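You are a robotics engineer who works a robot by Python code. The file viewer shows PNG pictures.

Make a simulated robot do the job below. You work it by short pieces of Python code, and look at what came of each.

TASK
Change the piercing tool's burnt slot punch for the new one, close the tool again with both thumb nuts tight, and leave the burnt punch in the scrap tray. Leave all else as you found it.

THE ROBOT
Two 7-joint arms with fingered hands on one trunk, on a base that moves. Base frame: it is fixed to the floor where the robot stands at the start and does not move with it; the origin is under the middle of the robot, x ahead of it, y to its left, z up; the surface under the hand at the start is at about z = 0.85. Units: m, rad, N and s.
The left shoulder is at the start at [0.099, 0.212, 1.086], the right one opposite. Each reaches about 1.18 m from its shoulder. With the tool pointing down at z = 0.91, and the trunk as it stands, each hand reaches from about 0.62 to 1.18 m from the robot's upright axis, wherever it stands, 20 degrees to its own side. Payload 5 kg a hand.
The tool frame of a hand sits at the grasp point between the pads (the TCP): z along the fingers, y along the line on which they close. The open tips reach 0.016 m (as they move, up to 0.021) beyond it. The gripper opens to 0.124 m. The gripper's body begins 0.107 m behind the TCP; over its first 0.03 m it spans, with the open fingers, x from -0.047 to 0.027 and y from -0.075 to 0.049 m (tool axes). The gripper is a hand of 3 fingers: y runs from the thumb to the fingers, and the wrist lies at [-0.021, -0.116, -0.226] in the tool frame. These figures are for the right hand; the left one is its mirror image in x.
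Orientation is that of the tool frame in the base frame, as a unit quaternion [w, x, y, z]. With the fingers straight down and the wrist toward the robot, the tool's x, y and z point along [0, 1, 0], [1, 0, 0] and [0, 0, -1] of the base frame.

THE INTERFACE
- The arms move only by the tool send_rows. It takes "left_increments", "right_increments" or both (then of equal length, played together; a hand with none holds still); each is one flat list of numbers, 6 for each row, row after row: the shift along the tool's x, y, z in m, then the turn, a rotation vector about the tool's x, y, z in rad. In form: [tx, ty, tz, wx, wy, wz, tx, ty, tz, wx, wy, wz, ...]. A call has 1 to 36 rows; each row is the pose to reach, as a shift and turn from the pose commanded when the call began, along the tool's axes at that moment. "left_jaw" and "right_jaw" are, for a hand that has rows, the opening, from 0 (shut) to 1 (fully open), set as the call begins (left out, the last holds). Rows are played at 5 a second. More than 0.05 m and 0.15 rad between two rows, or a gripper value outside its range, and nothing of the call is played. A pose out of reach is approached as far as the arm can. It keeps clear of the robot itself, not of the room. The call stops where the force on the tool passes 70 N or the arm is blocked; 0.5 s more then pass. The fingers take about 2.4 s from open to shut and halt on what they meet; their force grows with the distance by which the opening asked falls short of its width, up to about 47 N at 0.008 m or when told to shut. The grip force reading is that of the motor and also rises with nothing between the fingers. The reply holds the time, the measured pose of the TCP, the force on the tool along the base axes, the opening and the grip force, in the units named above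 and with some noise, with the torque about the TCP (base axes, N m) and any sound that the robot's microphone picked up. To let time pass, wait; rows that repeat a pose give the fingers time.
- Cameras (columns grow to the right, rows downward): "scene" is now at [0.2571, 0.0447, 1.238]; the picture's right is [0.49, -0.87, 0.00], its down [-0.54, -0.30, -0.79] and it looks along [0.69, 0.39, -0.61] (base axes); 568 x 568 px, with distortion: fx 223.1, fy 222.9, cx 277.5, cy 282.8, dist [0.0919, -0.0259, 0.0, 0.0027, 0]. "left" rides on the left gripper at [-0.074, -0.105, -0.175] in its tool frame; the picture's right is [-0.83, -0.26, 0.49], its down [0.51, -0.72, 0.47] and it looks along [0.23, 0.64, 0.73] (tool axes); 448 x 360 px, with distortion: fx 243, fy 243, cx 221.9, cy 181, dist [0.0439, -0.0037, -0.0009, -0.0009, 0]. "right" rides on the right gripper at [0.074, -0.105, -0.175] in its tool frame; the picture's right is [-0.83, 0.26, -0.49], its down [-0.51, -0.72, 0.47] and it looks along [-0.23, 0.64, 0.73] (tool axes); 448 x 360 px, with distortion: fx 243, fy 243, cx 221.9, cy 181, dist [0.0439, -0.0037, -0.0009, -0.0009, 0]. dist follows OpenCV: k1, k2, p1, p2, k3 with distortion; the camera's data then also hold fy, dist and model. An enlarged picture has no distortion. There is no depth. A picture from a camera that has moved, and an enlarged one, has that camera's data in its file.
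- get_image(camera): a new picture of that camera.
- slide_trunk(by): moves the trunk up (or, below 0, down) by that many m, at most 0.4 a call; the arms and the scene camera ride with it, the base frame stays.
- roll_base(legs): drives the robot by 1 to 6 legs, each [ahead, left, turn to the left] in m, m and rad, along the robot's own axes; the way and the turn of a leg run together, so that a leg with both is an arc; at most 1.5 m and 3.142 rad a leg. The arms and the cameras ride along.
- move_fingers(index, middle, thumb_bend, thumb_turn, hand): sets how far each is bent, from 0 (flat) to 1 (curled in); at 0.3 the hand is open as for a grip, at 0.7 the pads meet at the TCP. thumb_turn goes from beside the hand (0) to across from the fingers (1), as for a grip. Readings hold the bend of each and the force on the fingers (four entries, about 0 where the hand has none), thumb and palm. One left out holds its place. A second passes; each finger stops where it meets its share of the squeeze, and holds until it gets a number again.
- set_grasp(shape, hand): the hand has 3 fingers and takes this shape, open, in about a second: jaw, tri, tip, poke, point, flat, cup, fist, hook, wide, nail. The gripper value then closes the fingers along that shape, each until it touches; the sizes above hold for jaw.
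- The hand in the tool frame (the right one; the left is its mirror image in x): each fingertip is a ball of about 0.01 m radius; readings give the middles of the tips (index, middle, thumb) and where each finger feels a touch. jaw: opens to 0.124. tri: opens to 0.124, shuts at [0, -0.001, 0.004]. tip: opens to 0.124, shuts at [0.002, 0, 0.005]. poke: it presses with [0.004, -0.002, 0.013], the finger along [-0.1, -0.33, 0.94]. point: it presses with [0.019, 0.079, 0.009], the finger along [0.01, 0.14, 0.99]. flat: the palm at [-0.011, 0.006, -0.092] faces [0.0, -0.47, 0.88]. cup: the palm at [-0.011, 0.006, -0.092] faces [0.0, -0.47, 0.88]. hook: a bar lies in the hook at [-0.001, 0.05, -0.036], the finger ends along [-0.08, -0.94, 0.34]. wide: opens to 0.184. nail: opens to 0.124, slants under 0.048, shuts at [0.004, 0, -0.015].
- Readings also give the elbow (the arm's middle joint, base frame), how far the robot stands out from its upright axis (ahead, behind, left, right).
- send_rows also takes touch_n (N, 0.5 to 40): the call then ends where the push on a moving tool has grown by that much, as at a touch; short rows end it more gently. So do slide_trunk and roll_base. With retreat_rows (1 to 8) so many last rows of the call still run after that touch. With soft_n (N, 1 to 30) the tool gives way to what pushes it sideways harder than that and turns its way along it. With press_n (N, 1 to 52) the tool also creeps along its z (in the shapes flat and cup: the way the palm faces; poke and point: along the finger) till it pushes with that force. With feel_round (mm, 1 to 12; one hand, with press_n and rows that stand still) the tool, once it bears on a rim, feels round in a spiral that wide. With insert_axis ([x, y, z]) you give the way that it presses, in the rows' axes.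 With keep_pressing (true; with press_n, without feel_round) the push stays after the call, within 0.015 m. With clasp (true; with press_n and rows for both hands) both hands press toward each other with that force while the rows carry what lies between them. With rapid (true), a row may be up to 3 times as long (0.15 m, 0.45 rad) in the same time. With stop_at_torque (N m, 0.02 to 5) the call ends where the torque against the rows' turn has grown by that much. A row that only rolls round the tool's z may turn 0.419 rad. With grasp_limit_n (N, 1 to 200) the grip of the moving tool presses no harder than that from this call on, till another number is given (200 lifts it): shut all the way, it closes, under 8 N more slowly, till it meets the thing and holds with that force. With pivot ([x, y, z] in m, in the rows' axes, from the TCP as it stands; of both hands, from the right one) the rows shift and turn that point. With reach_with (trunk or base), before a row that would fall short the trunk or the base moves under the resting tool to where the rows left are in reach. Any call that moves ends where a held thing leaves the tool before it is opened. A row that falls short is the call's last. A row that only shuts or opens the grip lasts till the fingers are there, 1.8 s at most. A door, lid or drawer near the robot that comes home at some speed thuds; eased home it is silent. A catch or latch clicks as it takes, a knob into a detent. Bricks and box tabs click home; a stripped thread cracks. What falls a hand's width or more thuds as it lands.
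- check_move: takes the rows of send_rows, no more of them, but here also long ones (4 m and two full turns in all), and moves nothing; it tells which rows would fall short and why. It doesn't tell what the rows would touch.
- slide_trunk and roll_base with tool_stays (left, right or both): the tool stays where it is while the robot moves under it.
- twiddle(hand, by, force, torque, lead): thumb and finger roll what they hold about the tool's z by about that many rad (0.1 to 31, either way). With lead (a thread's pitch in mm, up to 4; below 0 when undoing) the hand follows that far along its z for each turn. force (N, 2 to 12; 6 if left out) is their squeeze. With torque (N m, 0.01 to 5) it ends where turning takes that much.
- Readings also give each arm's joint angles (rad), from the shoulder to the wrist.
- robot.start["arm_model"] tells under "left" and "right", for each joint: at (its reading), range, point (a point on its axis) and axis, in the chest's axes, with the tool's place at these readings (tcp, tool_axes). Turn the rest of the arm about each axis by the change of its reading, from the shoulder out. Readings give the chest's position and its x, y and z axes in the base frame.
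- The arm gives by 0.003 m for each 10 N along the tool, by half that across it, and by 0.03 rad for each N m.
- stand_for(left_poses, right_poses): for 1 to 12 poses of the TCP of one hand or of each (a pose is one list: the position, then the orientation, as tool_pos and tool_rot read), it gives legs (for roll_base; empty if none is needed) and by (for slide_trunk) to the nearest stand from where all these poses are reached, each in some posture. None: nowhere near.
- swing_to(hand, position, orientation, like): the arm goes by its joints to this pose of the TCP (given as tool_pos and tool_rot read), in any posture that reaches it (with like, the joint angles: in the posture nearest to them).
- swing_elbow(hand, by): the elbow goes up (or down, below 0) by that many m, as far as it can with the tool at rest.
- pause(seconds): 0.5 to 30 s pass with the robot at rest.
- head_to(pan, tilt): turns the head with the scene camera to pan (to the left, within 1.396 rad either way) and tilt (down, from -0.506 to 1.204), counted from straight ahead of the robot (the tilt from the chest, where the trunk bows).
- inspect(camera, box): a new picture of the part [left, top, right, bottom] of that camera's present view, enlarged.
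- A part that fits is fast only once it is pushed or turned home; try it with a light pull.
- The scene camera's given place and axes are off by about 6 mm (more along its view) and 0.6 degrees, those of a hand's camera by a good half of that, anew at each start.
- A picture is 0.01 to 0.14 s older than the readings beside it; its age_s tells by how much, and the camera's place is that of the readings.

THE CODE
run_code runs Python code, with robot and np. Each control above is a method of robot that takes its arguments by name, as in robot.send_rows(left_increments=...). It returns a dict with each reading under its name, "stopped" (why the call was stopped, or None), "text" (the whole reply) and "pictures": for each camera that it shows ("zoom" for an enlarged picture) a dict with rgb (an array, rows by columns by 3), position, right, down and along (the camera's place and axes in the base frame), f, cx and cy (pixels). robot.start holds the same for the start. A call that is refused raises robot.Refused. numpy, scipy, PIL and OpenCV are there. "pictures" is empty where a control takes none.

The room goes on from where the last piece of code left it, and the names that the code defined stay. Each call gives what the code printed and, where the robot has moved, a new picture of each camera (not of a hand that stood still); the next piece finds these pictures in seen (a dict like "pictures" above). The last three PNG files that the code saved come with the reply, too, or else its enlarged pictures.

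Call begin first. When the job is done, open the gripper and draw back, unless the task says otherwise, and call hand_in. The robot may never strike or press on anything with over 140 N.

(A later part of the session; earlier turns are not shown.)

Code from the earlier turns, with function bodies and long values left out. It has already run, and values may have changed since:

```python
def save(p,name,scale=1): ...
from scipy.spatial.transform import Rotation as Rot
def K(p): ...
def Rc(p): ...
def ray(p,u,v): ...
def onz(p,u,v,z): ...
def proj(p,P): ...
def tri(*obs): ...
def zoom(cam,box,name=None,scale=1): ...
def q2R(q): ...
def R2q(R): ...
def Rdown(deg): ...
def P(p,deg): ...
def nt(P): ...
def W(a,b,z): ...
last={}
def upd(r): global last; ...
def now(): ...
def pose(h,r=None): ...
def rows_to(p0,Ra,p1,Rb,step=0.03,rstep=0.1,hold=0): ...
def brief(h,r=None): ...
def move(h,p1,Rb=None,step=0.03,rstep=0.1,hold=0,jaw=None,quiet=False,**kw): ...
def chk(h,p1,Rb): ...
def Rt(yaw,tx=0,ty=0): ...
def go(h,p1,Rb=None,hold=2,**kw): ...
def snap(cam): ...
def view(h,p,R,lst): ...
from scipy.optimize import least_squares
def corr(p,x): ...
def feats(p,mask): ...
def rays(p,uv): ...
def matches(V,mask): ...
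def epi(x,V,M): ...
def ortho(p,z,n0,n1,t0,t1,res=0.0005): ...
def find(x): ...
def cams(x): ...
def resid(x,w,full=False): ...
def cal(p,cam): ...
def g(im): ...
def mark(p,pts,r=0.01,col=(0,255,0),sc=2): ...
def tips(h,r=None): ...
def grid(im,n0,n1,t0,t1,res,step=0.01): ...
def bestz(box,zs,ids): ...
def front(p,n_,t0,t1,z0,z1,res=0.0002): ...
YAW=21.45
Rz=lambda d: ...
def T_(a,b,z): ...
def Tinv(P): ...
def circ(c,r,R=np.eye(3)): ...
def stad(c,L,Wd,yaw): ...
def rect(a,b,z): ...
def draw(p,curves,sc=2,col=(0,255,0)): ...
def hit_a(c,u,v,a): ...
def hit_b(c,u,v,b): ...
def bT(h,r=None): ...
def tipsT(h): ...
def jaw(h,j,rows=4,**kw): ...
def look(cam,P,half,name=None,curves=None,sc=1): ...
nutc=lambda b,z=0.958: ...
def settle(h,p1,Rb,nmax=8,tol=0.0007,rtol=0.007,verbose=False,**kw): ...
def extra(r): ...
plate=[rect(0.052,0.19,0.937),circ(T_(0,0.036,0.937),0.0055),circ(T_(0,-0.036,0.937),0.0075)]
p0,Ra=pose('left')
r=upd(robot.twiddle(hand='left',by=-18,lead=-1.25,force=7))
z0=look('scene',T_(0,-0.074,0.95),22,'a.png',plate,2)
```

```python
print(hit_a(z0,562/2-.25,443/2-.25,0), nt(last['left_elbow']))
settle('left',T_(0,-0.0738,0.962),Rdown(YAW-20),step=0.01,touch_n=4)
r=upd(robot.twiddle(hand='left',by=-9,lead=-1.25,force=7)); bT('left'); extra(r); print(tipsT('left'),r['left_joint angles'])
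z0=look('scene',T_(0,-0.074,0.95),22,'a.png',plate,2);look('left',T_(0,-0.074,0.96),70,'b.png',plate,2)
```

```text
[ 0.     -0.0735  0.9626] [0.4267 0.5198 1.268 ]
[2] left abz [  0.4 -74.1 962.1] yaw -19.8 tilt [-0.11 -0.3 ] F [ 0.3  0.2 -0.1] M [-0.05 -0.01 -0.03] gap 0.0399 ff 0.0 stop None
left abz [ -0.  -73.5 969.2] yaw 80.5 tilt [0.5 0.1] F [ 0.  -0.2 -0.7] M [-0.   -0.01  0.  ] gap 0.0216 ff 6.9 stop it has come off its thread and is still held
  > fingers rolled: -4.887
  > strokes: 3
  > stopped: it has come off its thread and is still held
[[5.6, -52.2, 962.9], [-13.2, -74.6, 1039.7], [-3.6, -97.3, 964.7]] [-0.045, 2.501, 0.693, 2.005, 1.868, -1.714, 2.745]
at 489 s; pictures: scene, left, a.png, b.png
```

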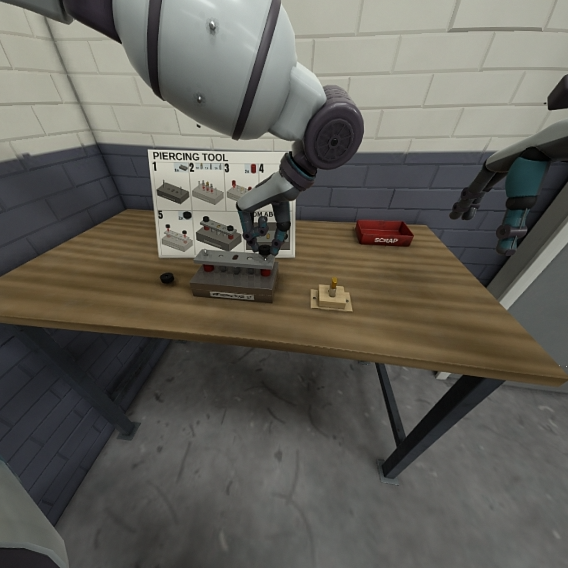

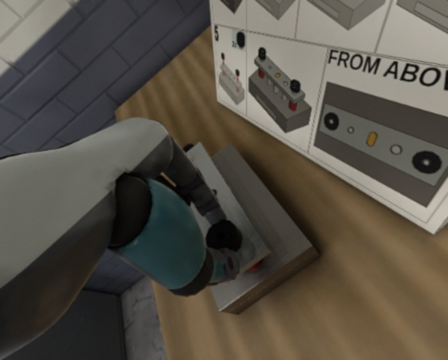

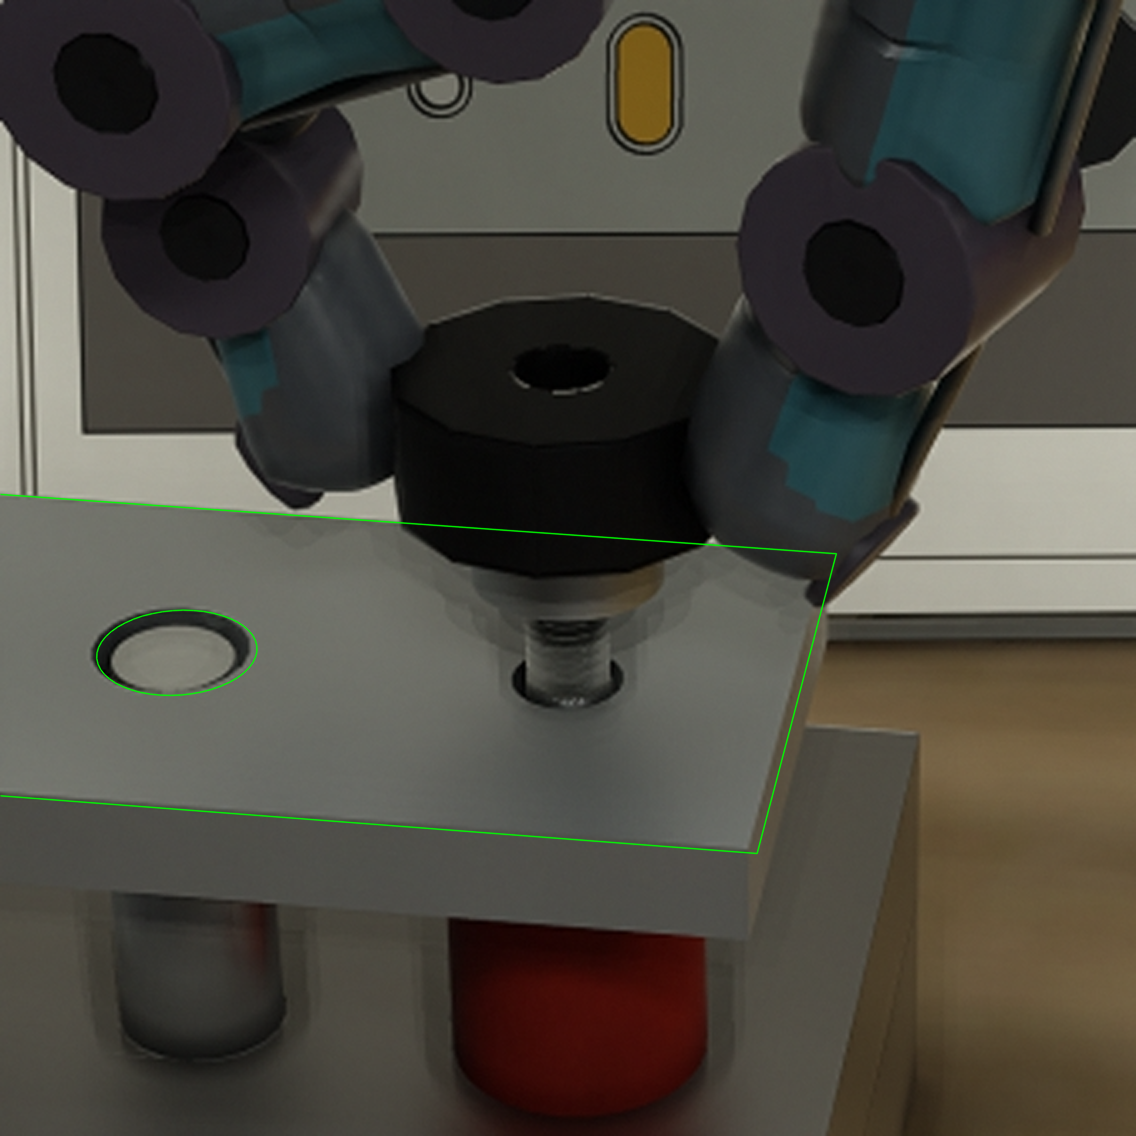

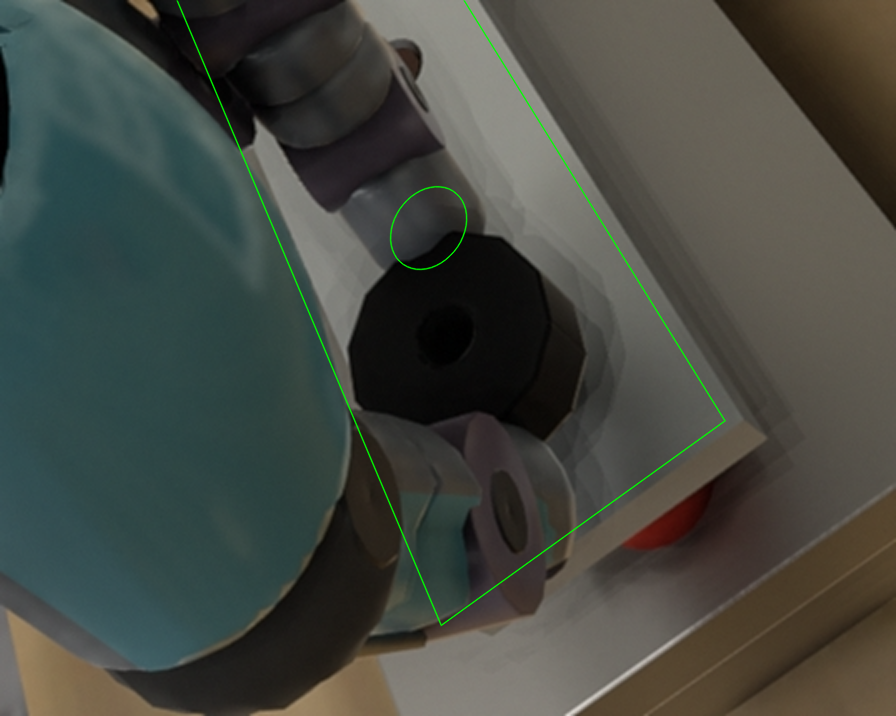

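```python
now(); p0,Ra=pose('left')
r=move('left',p0+[0,0,0.035],step=0.004,hold=2,touch_n=6,quiet=True); bT('left'); extra(r)
if not r['stopped']:
    r=go('left',T_(0,0.05,1.005),Rdown(YAW+20),step=0.015,rstep=0.08,quiet=True); bT('left'); extra(r)
    r=go('left',T_(0,0.26,0.99),Rdown(YAW+20),step=0.02,quiet=True); bT('left'); extra(r); print(nt(r['left_elbow']),r['left_joint angles'])
    r=go('left',T_(0,0.26,0.89),Rdown(YAW+20),step=0.012,quiet=True); bT('left'); extra(r); print(nt(r['left_elbow']),r['left_joint angles'])
    now(); p0,Ra=pose('left')
    r=move('left',p0+[0,0,-0.026],step=0.0012,touch_n=2.5,quiet=True); bT('left'); now(); bT('left'); print(tipsT('left'),last['left_finger forces'])
z0=look('scene',pose('left')[0],25,'a.png');look('left',pose('left')[0],70,'b.png')
```

```text
left abz [  -0.2  -72.5 1005.1] yaw 80.5 tilt [0.5 0.1] F [ 0.1  0.1 -0.1] M [ 0.   -0.02 -0.01] gap 0.0226 ff 12.1 stop None
left abz [   0.3   49.4 1003.1] yaw 20.0 tilt [-0.16  0.  ] F [ 0.1 -0.3 -0.5] M [ 0.   -0.02 -0.02] gap 0.0217 ff 12.3 stop None
left abz [ -0.9 260.1 990.6] yaw 20.1 tilt [-0.   -0.16] F [-0.2  0.7 -0.6] M [-0.03  0.    0.03] gap 0.0217 ff 12.0 stop None
[0.3303 0.5918 0.9439] [0.419, 1.23, 0.822, 2.21, 1.004, -1.902, 0.894]
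left abz [ -1.1 260.7 891. ] yaw 19.7 tilt [ 0.08 -0.08] F [ 0.2  0.4 -1. ] M [-0.02  0.01  0.  ] gap 0.0217 ff 11.8 stop None
[0.2847 0.5784 0.8785] [0.307, 1.077, 0.766, 2.257, 0.838, -1.778, 0.859]
left abz [  0.5 261.5 871.9] yaw 19.7 tilt [ 0.08 -0.08] F [ 0.3 -0.1  0.1] M [ 0.01  0.04 -0.02] gap 0.0208 ff 11.7 stop stopped in row 19 (left hand): the force on the tool changed by as much as was asked; the commanded pose now lies on the row's line, as far along as the tool got
left abz [  0.5 261.5 871.9] yaw 19.7 tilt [ 0.08 -0.08] F [0.1 0.3 0.7] M [ 0.01 -0.04  0.02] gap 0.0208 ff 11.8 stop None
[[21.2, 265.9, 866.1], [-6.6, 272.1, 942.5], [-21.1, 255.3, 867.9]] [12.7, 0.0, 0.0, 0.0, 12.6, 0.0]
at 507 s; pictures: scene, left, a.png, b.png
```

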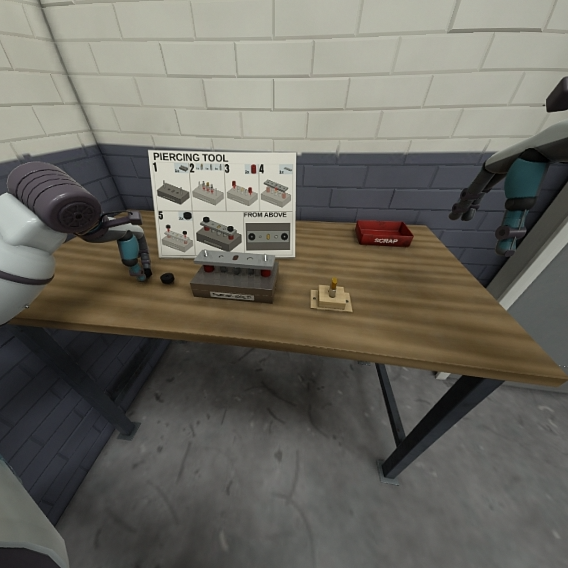

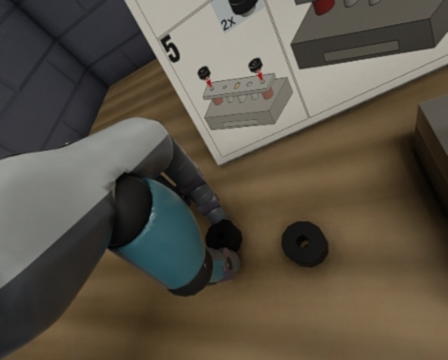

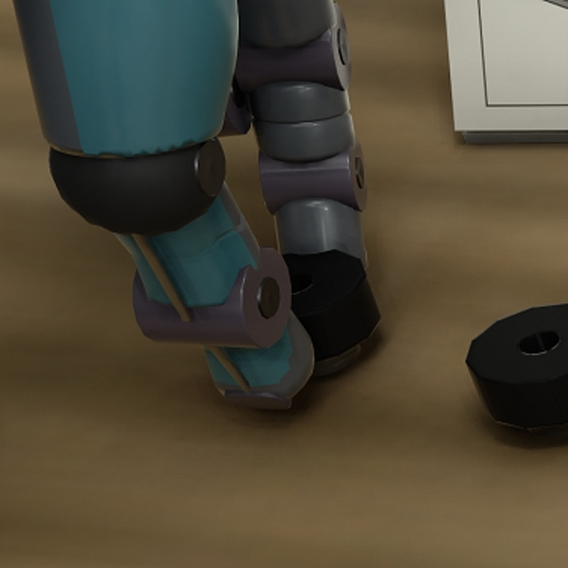

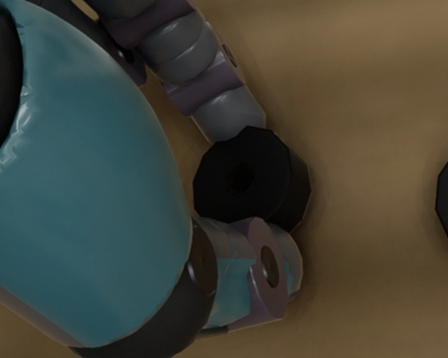

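```python
parkR=pose('left')
jaw('left',0.38,6)
p0,Ra=pose('left'); r=go('left',p0+[0,0,0.05],step=0.01,quiet=True); bT('left')
r=go('left',T_(0,0.25,1.0),step=0.02,quiet=True)
r=upd(robot.swing_elbow(hand='left',by=0.2)); print(nt(r['left_elbow']),r['left_joint angles']); extra(r)
upd(robot.set_grasp(shape='tri',hand='left')); jaw('left',0.62,5)
r=go('left',T_(0,0,1.0),Rdown(YAW),step=0.025,quiet=True); bT('left'); print(nt(r['left_elbow']),r['left_joint angles'])
settle('left',T_(0,0,0.975),Rdown(YAW),step=0.01); print(tipsT('left'))
zs=look('scene',T_(0,0.1,0.92),80,'a.png');zp0=look('left',T_(0,-0.02,0.937),110,'b.png',plate,2)
```

```text
left abz [  0.5 261.5 871.7] yaw 19.7 tilt [ 0.08 -0.08] F [-0.   0.2  0.1] M [-0.01 -0.01  0.01] gap 0.0472 ff 0.0 stop None
   tips [[31.7, 272.7, 867.0], [-8.6, 270.4, 928.8], [-32.2, 250.3, 867.8]] [0.0, 0.1, 0.0, 0.0, 0.0, 0.1]
left abz [  0.2 261.  922.7] yaw 19.8 tilt [ 0.08 -0.08] F [ 0.2 -0.2  0. ] M [-0.02 -0.01  0.01] gap 0.0472 ff 0.1 stop None
[0.2637 0.629  1.11  ] [-1.107, 1.333, 2.072, 2.211, 1.22, -1.525, 1.103]
  > left hand out of reach, approached as far as the arm can: row 1
left abz [  1.1 249.4 998.5] yaw 19.7 tilt [ 0.08 -0.08] F [-0.1 -0.1  0.2] M [-0.01 -0.02  0.02] gap 0.0773 ff 0.0 stop None
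   tips [[50.5, 254.6, 993.3], [42.1, 277.2, 993.6], [-45.0, 233.1, 995.0]] [0.0, 0.0, 0.1, 0.1, 0.0, 0.0]
left abz [  -0.4   -0.1 1001.5] yaw 0.3 tilt [0.19 0.13] F [-0.  -0.5 -0.2] M [-0.04 -0.01  0.03] gap 0.0774 ff 0.1 stop None
[0.4622 0.5428 1.1082] [-0.876, 1.791, 1.862, 2.302, 1.19, -1.653, 1.253]
[7] left abz [  0.3  -0.9 975.2] yaw -0.3 tilt [-0.13 -0.22] F [-0.3 -0.2 -0.1] M [ 0.01 -0.02  0.  ] gap 0.0774 ff 0.0 stop None
[[48.6, -12.8, 969.8], [48.3, 11.3, 970.1], [-48.6, -0.5, 971.8]]
at 535 s; pictures: scene, left, a.png, b.png
```

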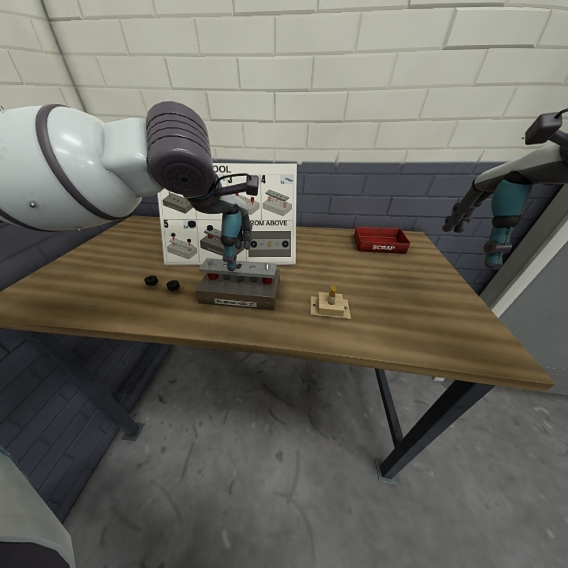

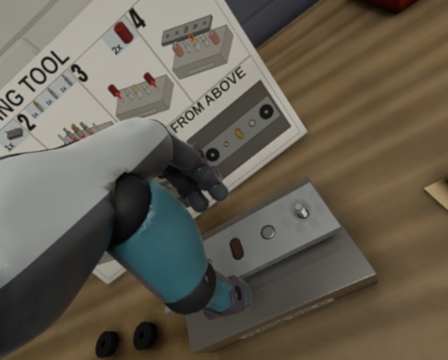

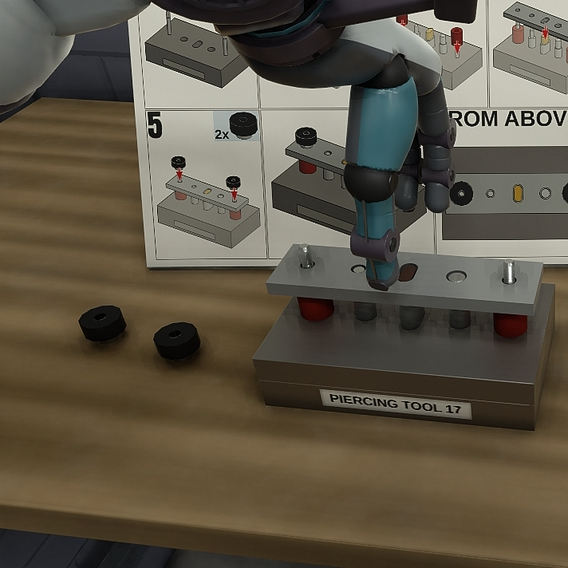

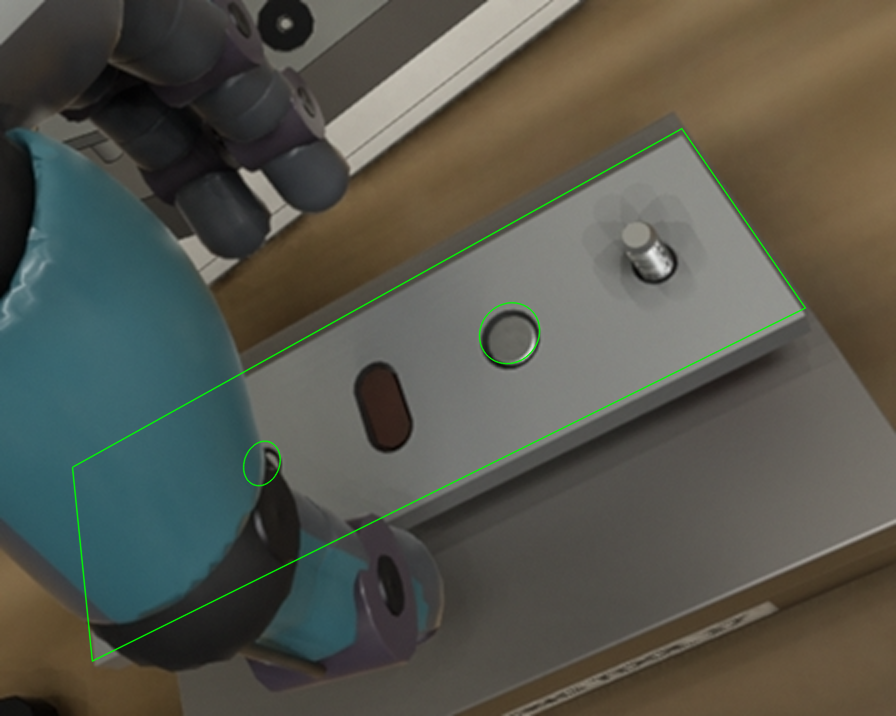

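```python
print(last['chest position'],last['chest axes'])
settle('left',T_(0,0,0.936),Rdown(YAW),step=0.01,touch_n=4); print(tipsT('left'))
r=jaw('left',0.0,10,grasp_limit_n=30); now(); bT('left'); print(last['left_fingertips'],last.get('left_touch'),last['left_finger forces'])
gripP=pose('left')
zs=look('scene',T_(0,0,0.93),45,'a.png',plate,2);zp1=look('left',T_(0,-0.04,0.937),110,'b.png',plate,2)
```

```text
[0.0788, -0.0003, 1.1191] [[0.818, 0.0, -0.5752], [0.0, 1.0, 0.0], [0.5752, 0.0, 0.818]]
[7] left abz [ -0.7  -0.8 936.2] yaw -0.3 tilt [-0.26  0.38] F [ 0.1 -0.2 -0.2] M [-0.01  0.01 -0.01] gap 0.0774 ff 0.1 stop None
[[47.5, -12.7, 930.6], [47.2, 11.4, 931.2], [-49.6, -0.3, 932.9]]
left abz [ -0.3  -0.8 935.8] yaw -0.3 tilt [-0.23  0.54] F [ 0.8 -0.1 -0. ] M [-0.02 -0.02 -0.04] gap 0.0438 ff 29.9 stop None
   tips [[31.6, -12.9, 930.7], [31.9, 11.1, 930.9], [-34.2, -1.1, 933.2]] [14.4, 14.2, 0.0, 0.0, 27.2, 0.1]
left abz [ -0.3  -0.8 935.8] yaw -0.3 tilt [-0.23  0.54] F [ 1.2 -0.2  0.5] M [-0.   -0.03  0.  ] gap 0.0438 ff 30.0 stop None
[[-0.012, 0.032, 0.0049], [0.012, 0.0321, 0.0049], [-0.0004, -0.0339, 0.0027]] [[-0.0118, 0.0255, 0.0044], [0.0115, 0.0254, 0.0052], [-0.0009, -0.0258, 0.0027]] [14.4, 14.2, 0.0, 0.1, 27.2, 0.0]
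at 552 s; pictures: scene, left, a.png, b.png
```

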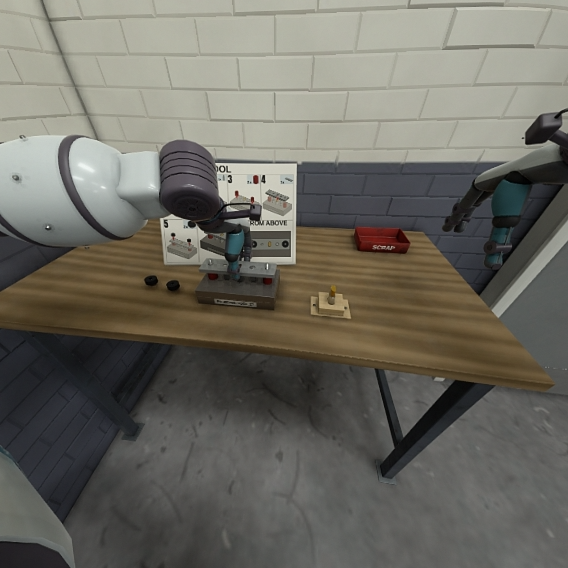

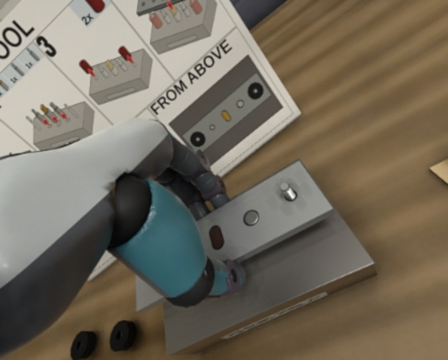

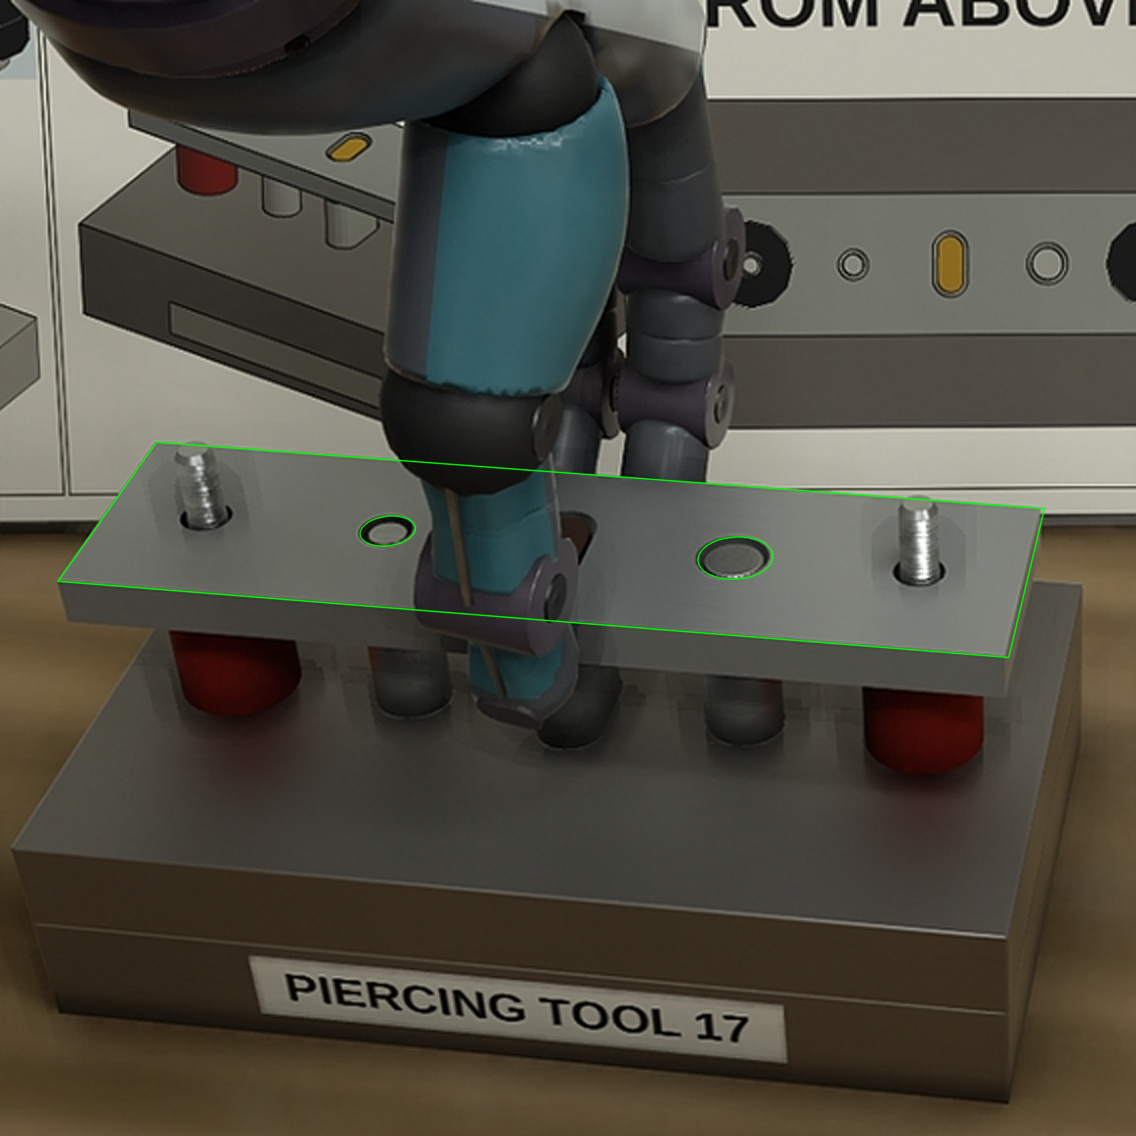

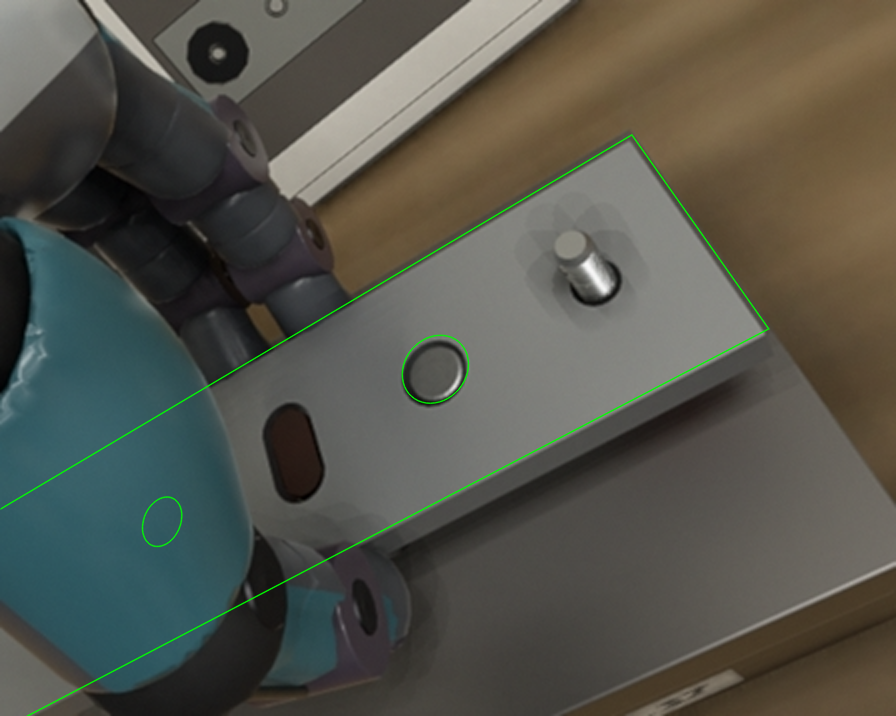

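```python
def rel(h,d,rv=(0,0,0),N=3,hold=1,**kw):
    # d, rv in piercing-tool axes (a,b,z), relative to the commanded pose
    p0,Ra=pose(h); dp=Ra.T@Rz(YAW)@np.array(d,float); w=Ra.T@Rz(YAW)@np.array(rv,float)
    rows=[np.r_[dp*k/N,w*k/N] for k in range(1,N+1)]+[np.r_[dp,w]]*hold
    r=upd(robot.send_rows(**{h+'_increments':[float(x) for x in np.concatenate(rows)]},**kw)); bT(h); extra(r); return r
for i in range(3):
    r=rel('left',[0,0,0.004],N=4,hold=2,touch_n=14)
    if r['stopped']: break
print(last['left_fingertips'],last['left_finger forces'])
zs=look('scene',T_(0,0,0.93),45,'a.png',None,2);zp1=look('left',T_(0,-0.04,0.947),110,'b.png',None,2)
```

```text
left abz [  1.    0.4 937.4] yaw -0.1 tilt [-0.16  0.44] F [ 0.2 -0.5 -6. ] M [-0.01 -0.01 -0.04] gap 0.0428 ff 29.7 stop None
left abz [  0.8  -0.4 943.9] yaw -0.3 tilt [-0.26  0.38] F [-0.3  0.2 -6.9] M [-0.03  0.01  0.01] gap 0.0428 ff 30.1 stop None
left abz [  1.9   0.3 947.5] yaw -0.3 tilt [-0.26  0.38] F [ 0.7  0.  -7. ] M [-0.02 -0.01 -0.01] gap 0.0428 ff 30.1 stop None
[[-0.012, 0.032, 0.0049], [0.012, 0.0321, 0.0049], [-0.0003, -0.0336, 0.0043]] [14.0, 13.3, 0.0, 0.0, 27.4, 0.0]
at 556 s; pictures: scene, left, a.png, b.png
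```

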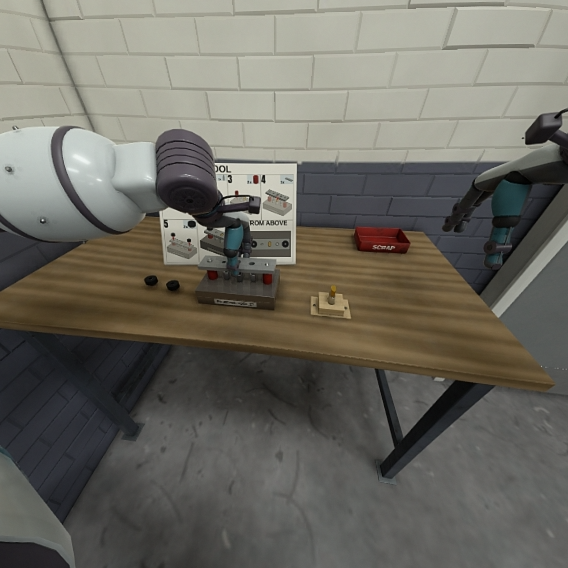

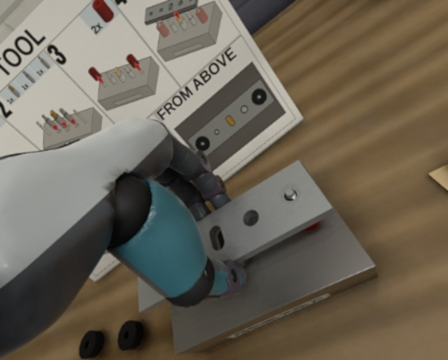

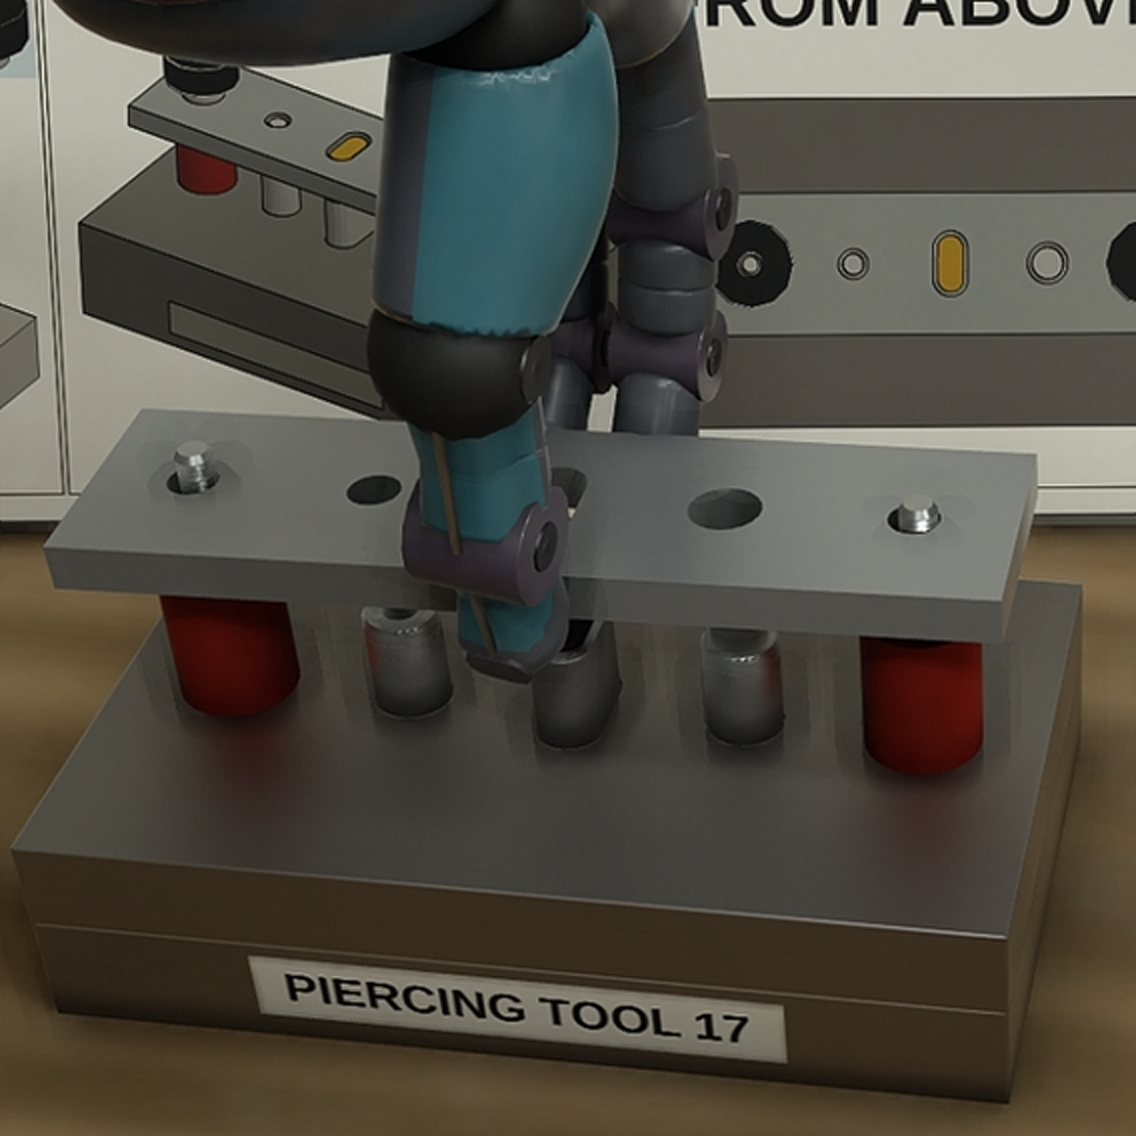

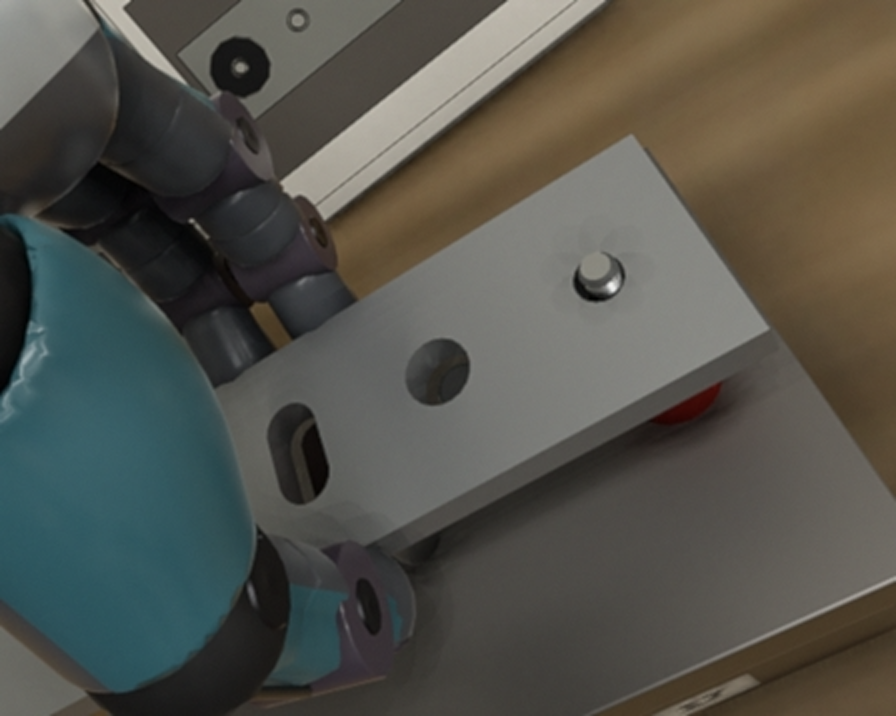

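```python
for i in range(4):
    r=rel('left',[0,0,0.005 if i<3 else 0.012],N=4,hold=2,touch_n=8)
    if r['stopped']: break
print(last['left_fingertips'],last['left_finger forces'])
zs=look('scene',T_(0,0,0.94),45,'a.png',None,2);zp1=look('left',T_(0,-0.04,0.975),110,'b.png',None,2)
```

```text
left abz [ -0.8  -0.4 952.7] yaw -0.3 tilt [-0.26  0.38] F [ 0.2 -0.2 -7.1] M [0. 0. 0.] gap 0.0427 ff 29.9 stop None
left abz [  0.7   0.2 957.2] yaw -0.3 tilt [-0.26  0.38] F [-0.1 -0.2 -7.1] M [-0.02  0.01 -0.01] gap 0.0427 ff 29.7 stop None
left abz [  1.4   1.3 964.1] yaw -0.3 tilt [-0.26  0.38] F [-0.2 -0.1 -6.9] M [-0.02 -0.    0.04] gap 0.0427 ff 29.4 stop None
left abz [ -0.5  -0.9 975.1] yaw -0.3 tilt [-0.26  0.38] F [-0.2  0.3 -7.3] M [-0.02 -0.01  0.  ] gap 0.0427 ff 29.6 stop None
[[-0.012, 0.032, 0.0049], [0.012, 0.0321, 0.0049], [-0.0003, -0.0336, 0.0043]] [14.0, 13.2, 0.1, 0.0, 27.5, 0.1]
at 562 s; pictures: scene, left, a.png, b.png
```

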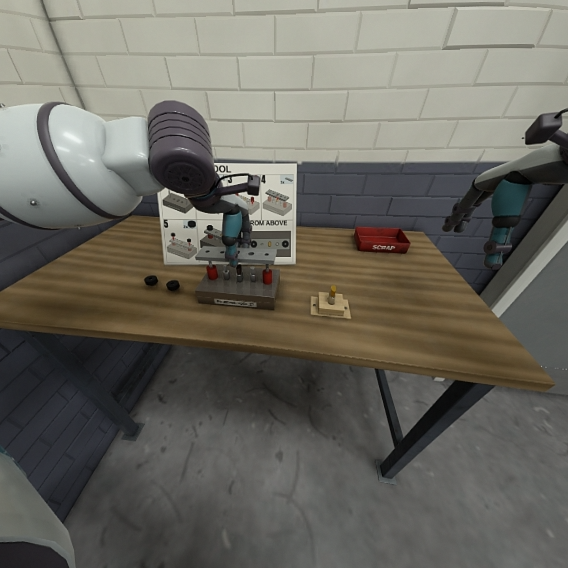

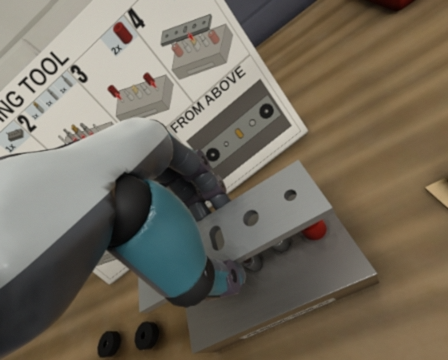

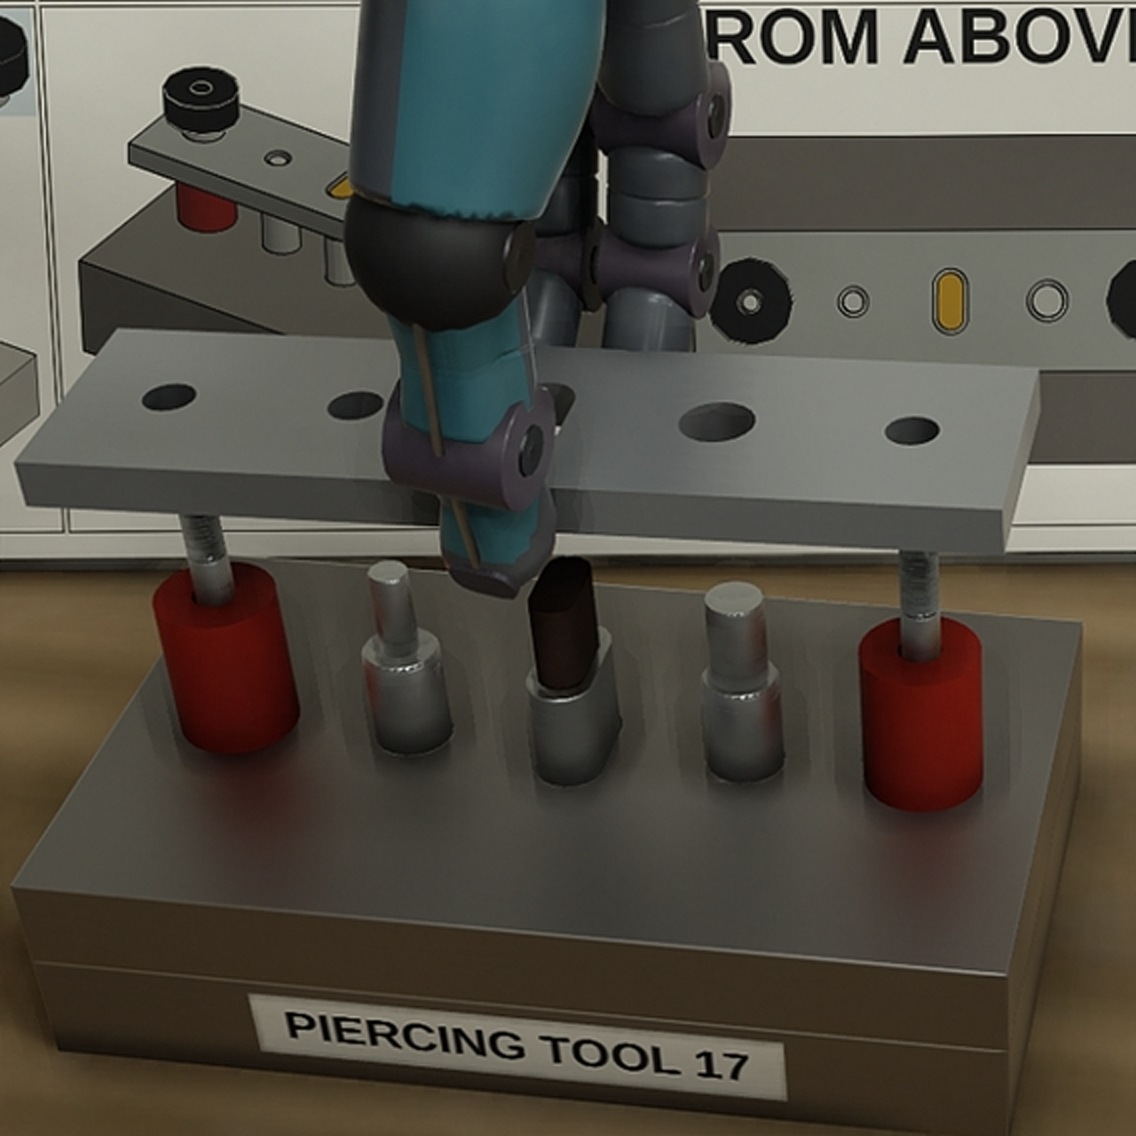

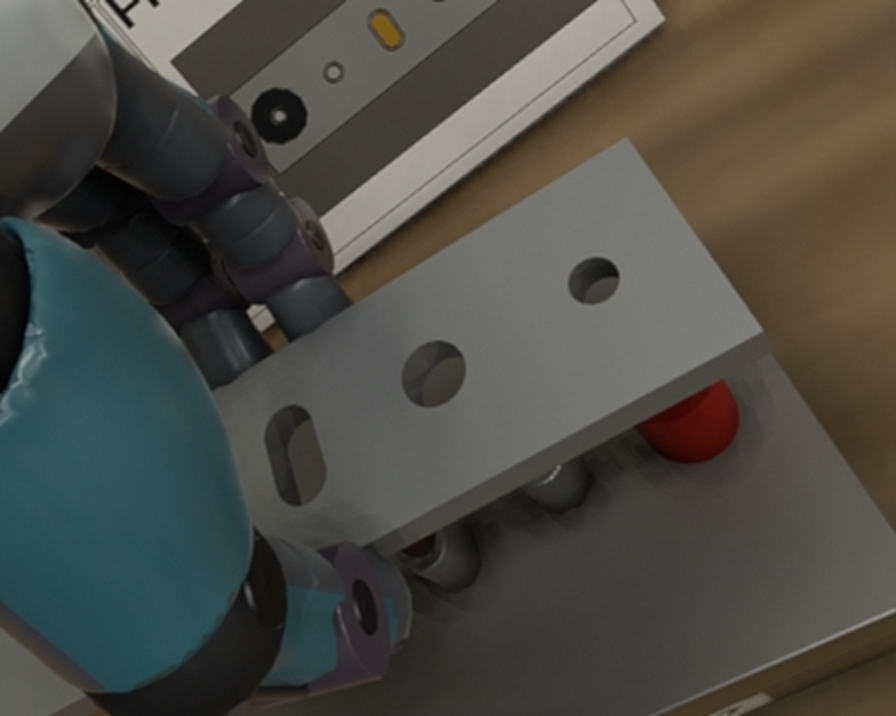

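```python
def fitpose(obs,x0=None):
    # obs: list of (pic, model point, (u,v)); pose in piercing-tool axes
    def f(x):
        R=Rz(YAW)@Rot.from_rotvec(x[3:]).as_matrix(); c=T_(*x[:3])
        return np.concatenate([proj(p,c+R@np.array(m))-np.array(uv) for p,m,uv in obs])
    s=least_squares(f,np.array([0,0,0.96,0,0,0.]) if x0 is None else x0,x_scale=[.001]*3+[.01]*3)
    print('pos',(s.x[:3]*1000).round(1),'rot deg',np.degrees(s.x[3:]).round(2),'rms',np.sqrt(np.mean(s.fun**2)).round(2)); return s.x
h2=lambda u,v:(u/2-.25,v/2-.25)
PW,PL_=0.026,0.0946
xp=fitpose([(zs,(-PW,PL_,0),h2(16,463)),(zs,(-PW,-PL_,0),h2(1003,513)),(zs,(PW,-PL_,0),h2(1039,367)),(zs,(PW,PL_,0),h2(117,328)),(zs,(0,0.0738,0),h2(169,397)),(zs,(0,-0.0738,0),h2(912,431)),(zs,(0,-0.036,0),h2(717,422)),(zs,(0,0.036,0),h2(355,405))])
upd(robot.pause(seconds=20))
zs2=look('scene',T_(0,0,0.94),45);zp2=look('left',T_(0,-0.04,0.975),110)
save(np.hstack([np.dstack([g(zs['rgb']),g(zs2['rgb']),g(zs2['rgb'])]).astype(np.uint8)]),'a.png',2); print(last['left_fingertips'],last.get('left_touch'))
```

```text
pos [  0.3   0.9 975.6] rot deg [-1.37 -0.68  0.45] rms 0.4
[[-0.012, 0.032, 0.0049], [0.0133, 0.0322, 0.0049], [-0.0016, -0.0337, 0.0043]] [[-0.0132, 0.0245, 0.0052], [0.0118, 0.0251, 0.0055], [-0.0011, -0.0273, 0.0033]]
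at 582 s; pictures: scene, a.png
```

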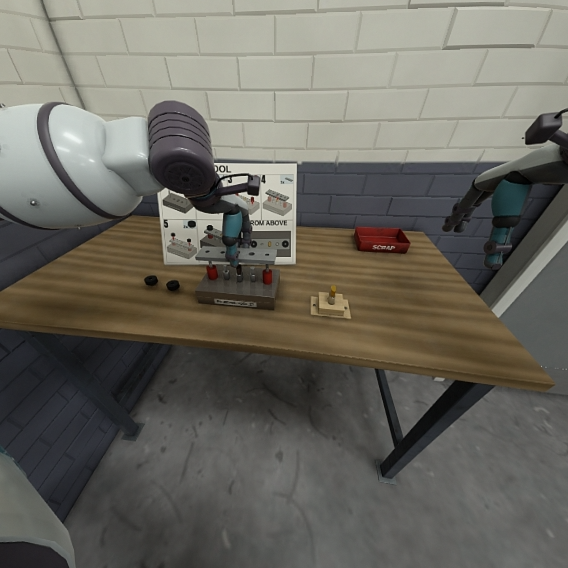

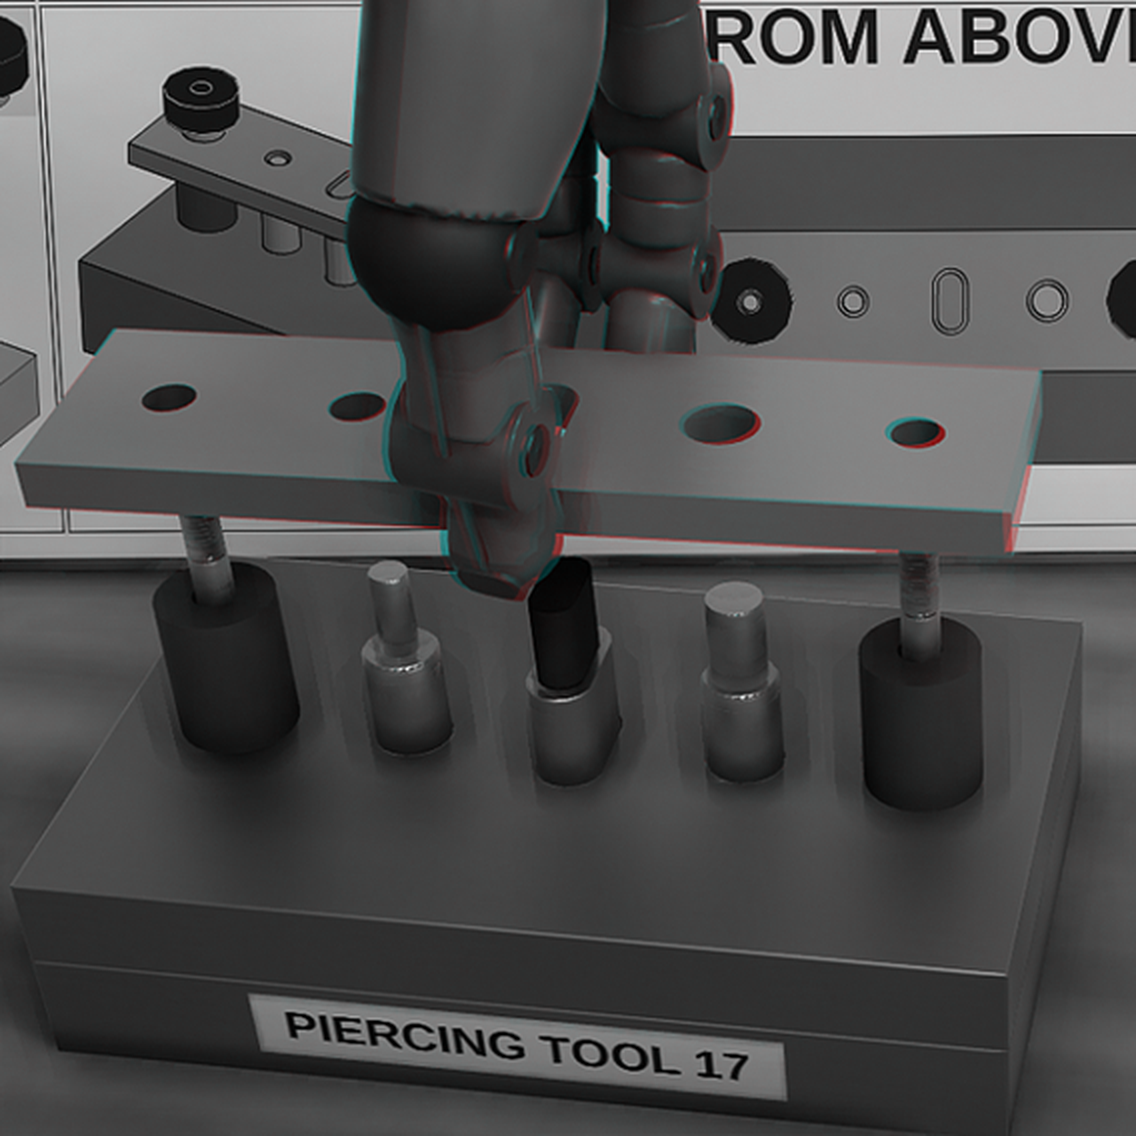

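```python
ph0=snap('left')
r=go('left',T_(0,0.0,1.0),step=0.008,quiet=True); bT('left')
r=go('left',T_(-0.09,0.25,0.99),step=0.012,quiet=True); bT('left'); extra(r); print(nt(r['left_elbow']),r['left_joint angles'],r['left_fingertips'])
r=go('left',T_(-0.09,0.25,0.89),step=0.01,quiet=True); bT('left'); extra(r); print(nt(r['left_elbow']),r['left_joint angles'],r['left_fingertips'])
ph1=zoom('left',[170,130,370,290])
for i in range(2):
    r=upd(robot.pause(seconds=25)); print(r['left_fingertips'],r['left_finger forces'])
ph2=zoom('left',[170,130,370,290])
save(np.dstack([g(ph1['rgb']),g(ph2['rgb']),g(ph2['rgb'])]).astype(np.uint8),'a.png',2)
```

```text
left abz [  0.6   0.2 999.7] yaw -0.1 tilt [-0.16  0.44] F [-0.4  0.1 -7.1] M [ 0.    0.   -0.04] gap 0.0413 ff 30.0 stop None
left abz [-90.9 250.  989.5] yaw -0.3 tilt [-0.26  0.38] F [-0.3  0.  -7.1] M [0.02 0.02 0.02] gap 0.0411 ff 30.6 stop None
[0.1673 0.6395 1.0643] [-0.682, 1.126, 1.682, 2.375, 1.323, -1.424, 0.709] [[-0.0118, 0.0322, 0.0054], [0.0129, 0.032, 0.0048], [0.0003, -0.0341, 0.0041]]
left abz [-91.3 251.1 888.5] yaw -0.3 tilt [-0.26  0.38] F [-0.5 -0.3 -7.6] M [-0.01  0.    0.01] gap 0.0417 ff 30.2 stop None
[0.1384 0.639  1.053 ] [-0.714, 1.061, 1.436, 2.407, 1.121, -1.229, 0.747] [[-0.0115, 0.0324, 0.0052], [0.012, 0.0323, 0.0045], [-0.0004, -0.0346, 0.0038]]
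[[-0.012, 0.032, 0.0043], [0.012, 0.0323, 0.0045], [-0.0004, -0.0346, 0.0038]] [14.4, 13.5, 0.0, 0.0, 27.8, 0.1]
[[-0.012, 0.032, 0.0043], [0.0134, 0.0329, 0.0048], [-0.0004, -0.0346, 0.0038]] [14.3, 13.8, 0.0, 0.1, 28.3, 0.1]
at 642 s; pictures: scene, left, a.png
```

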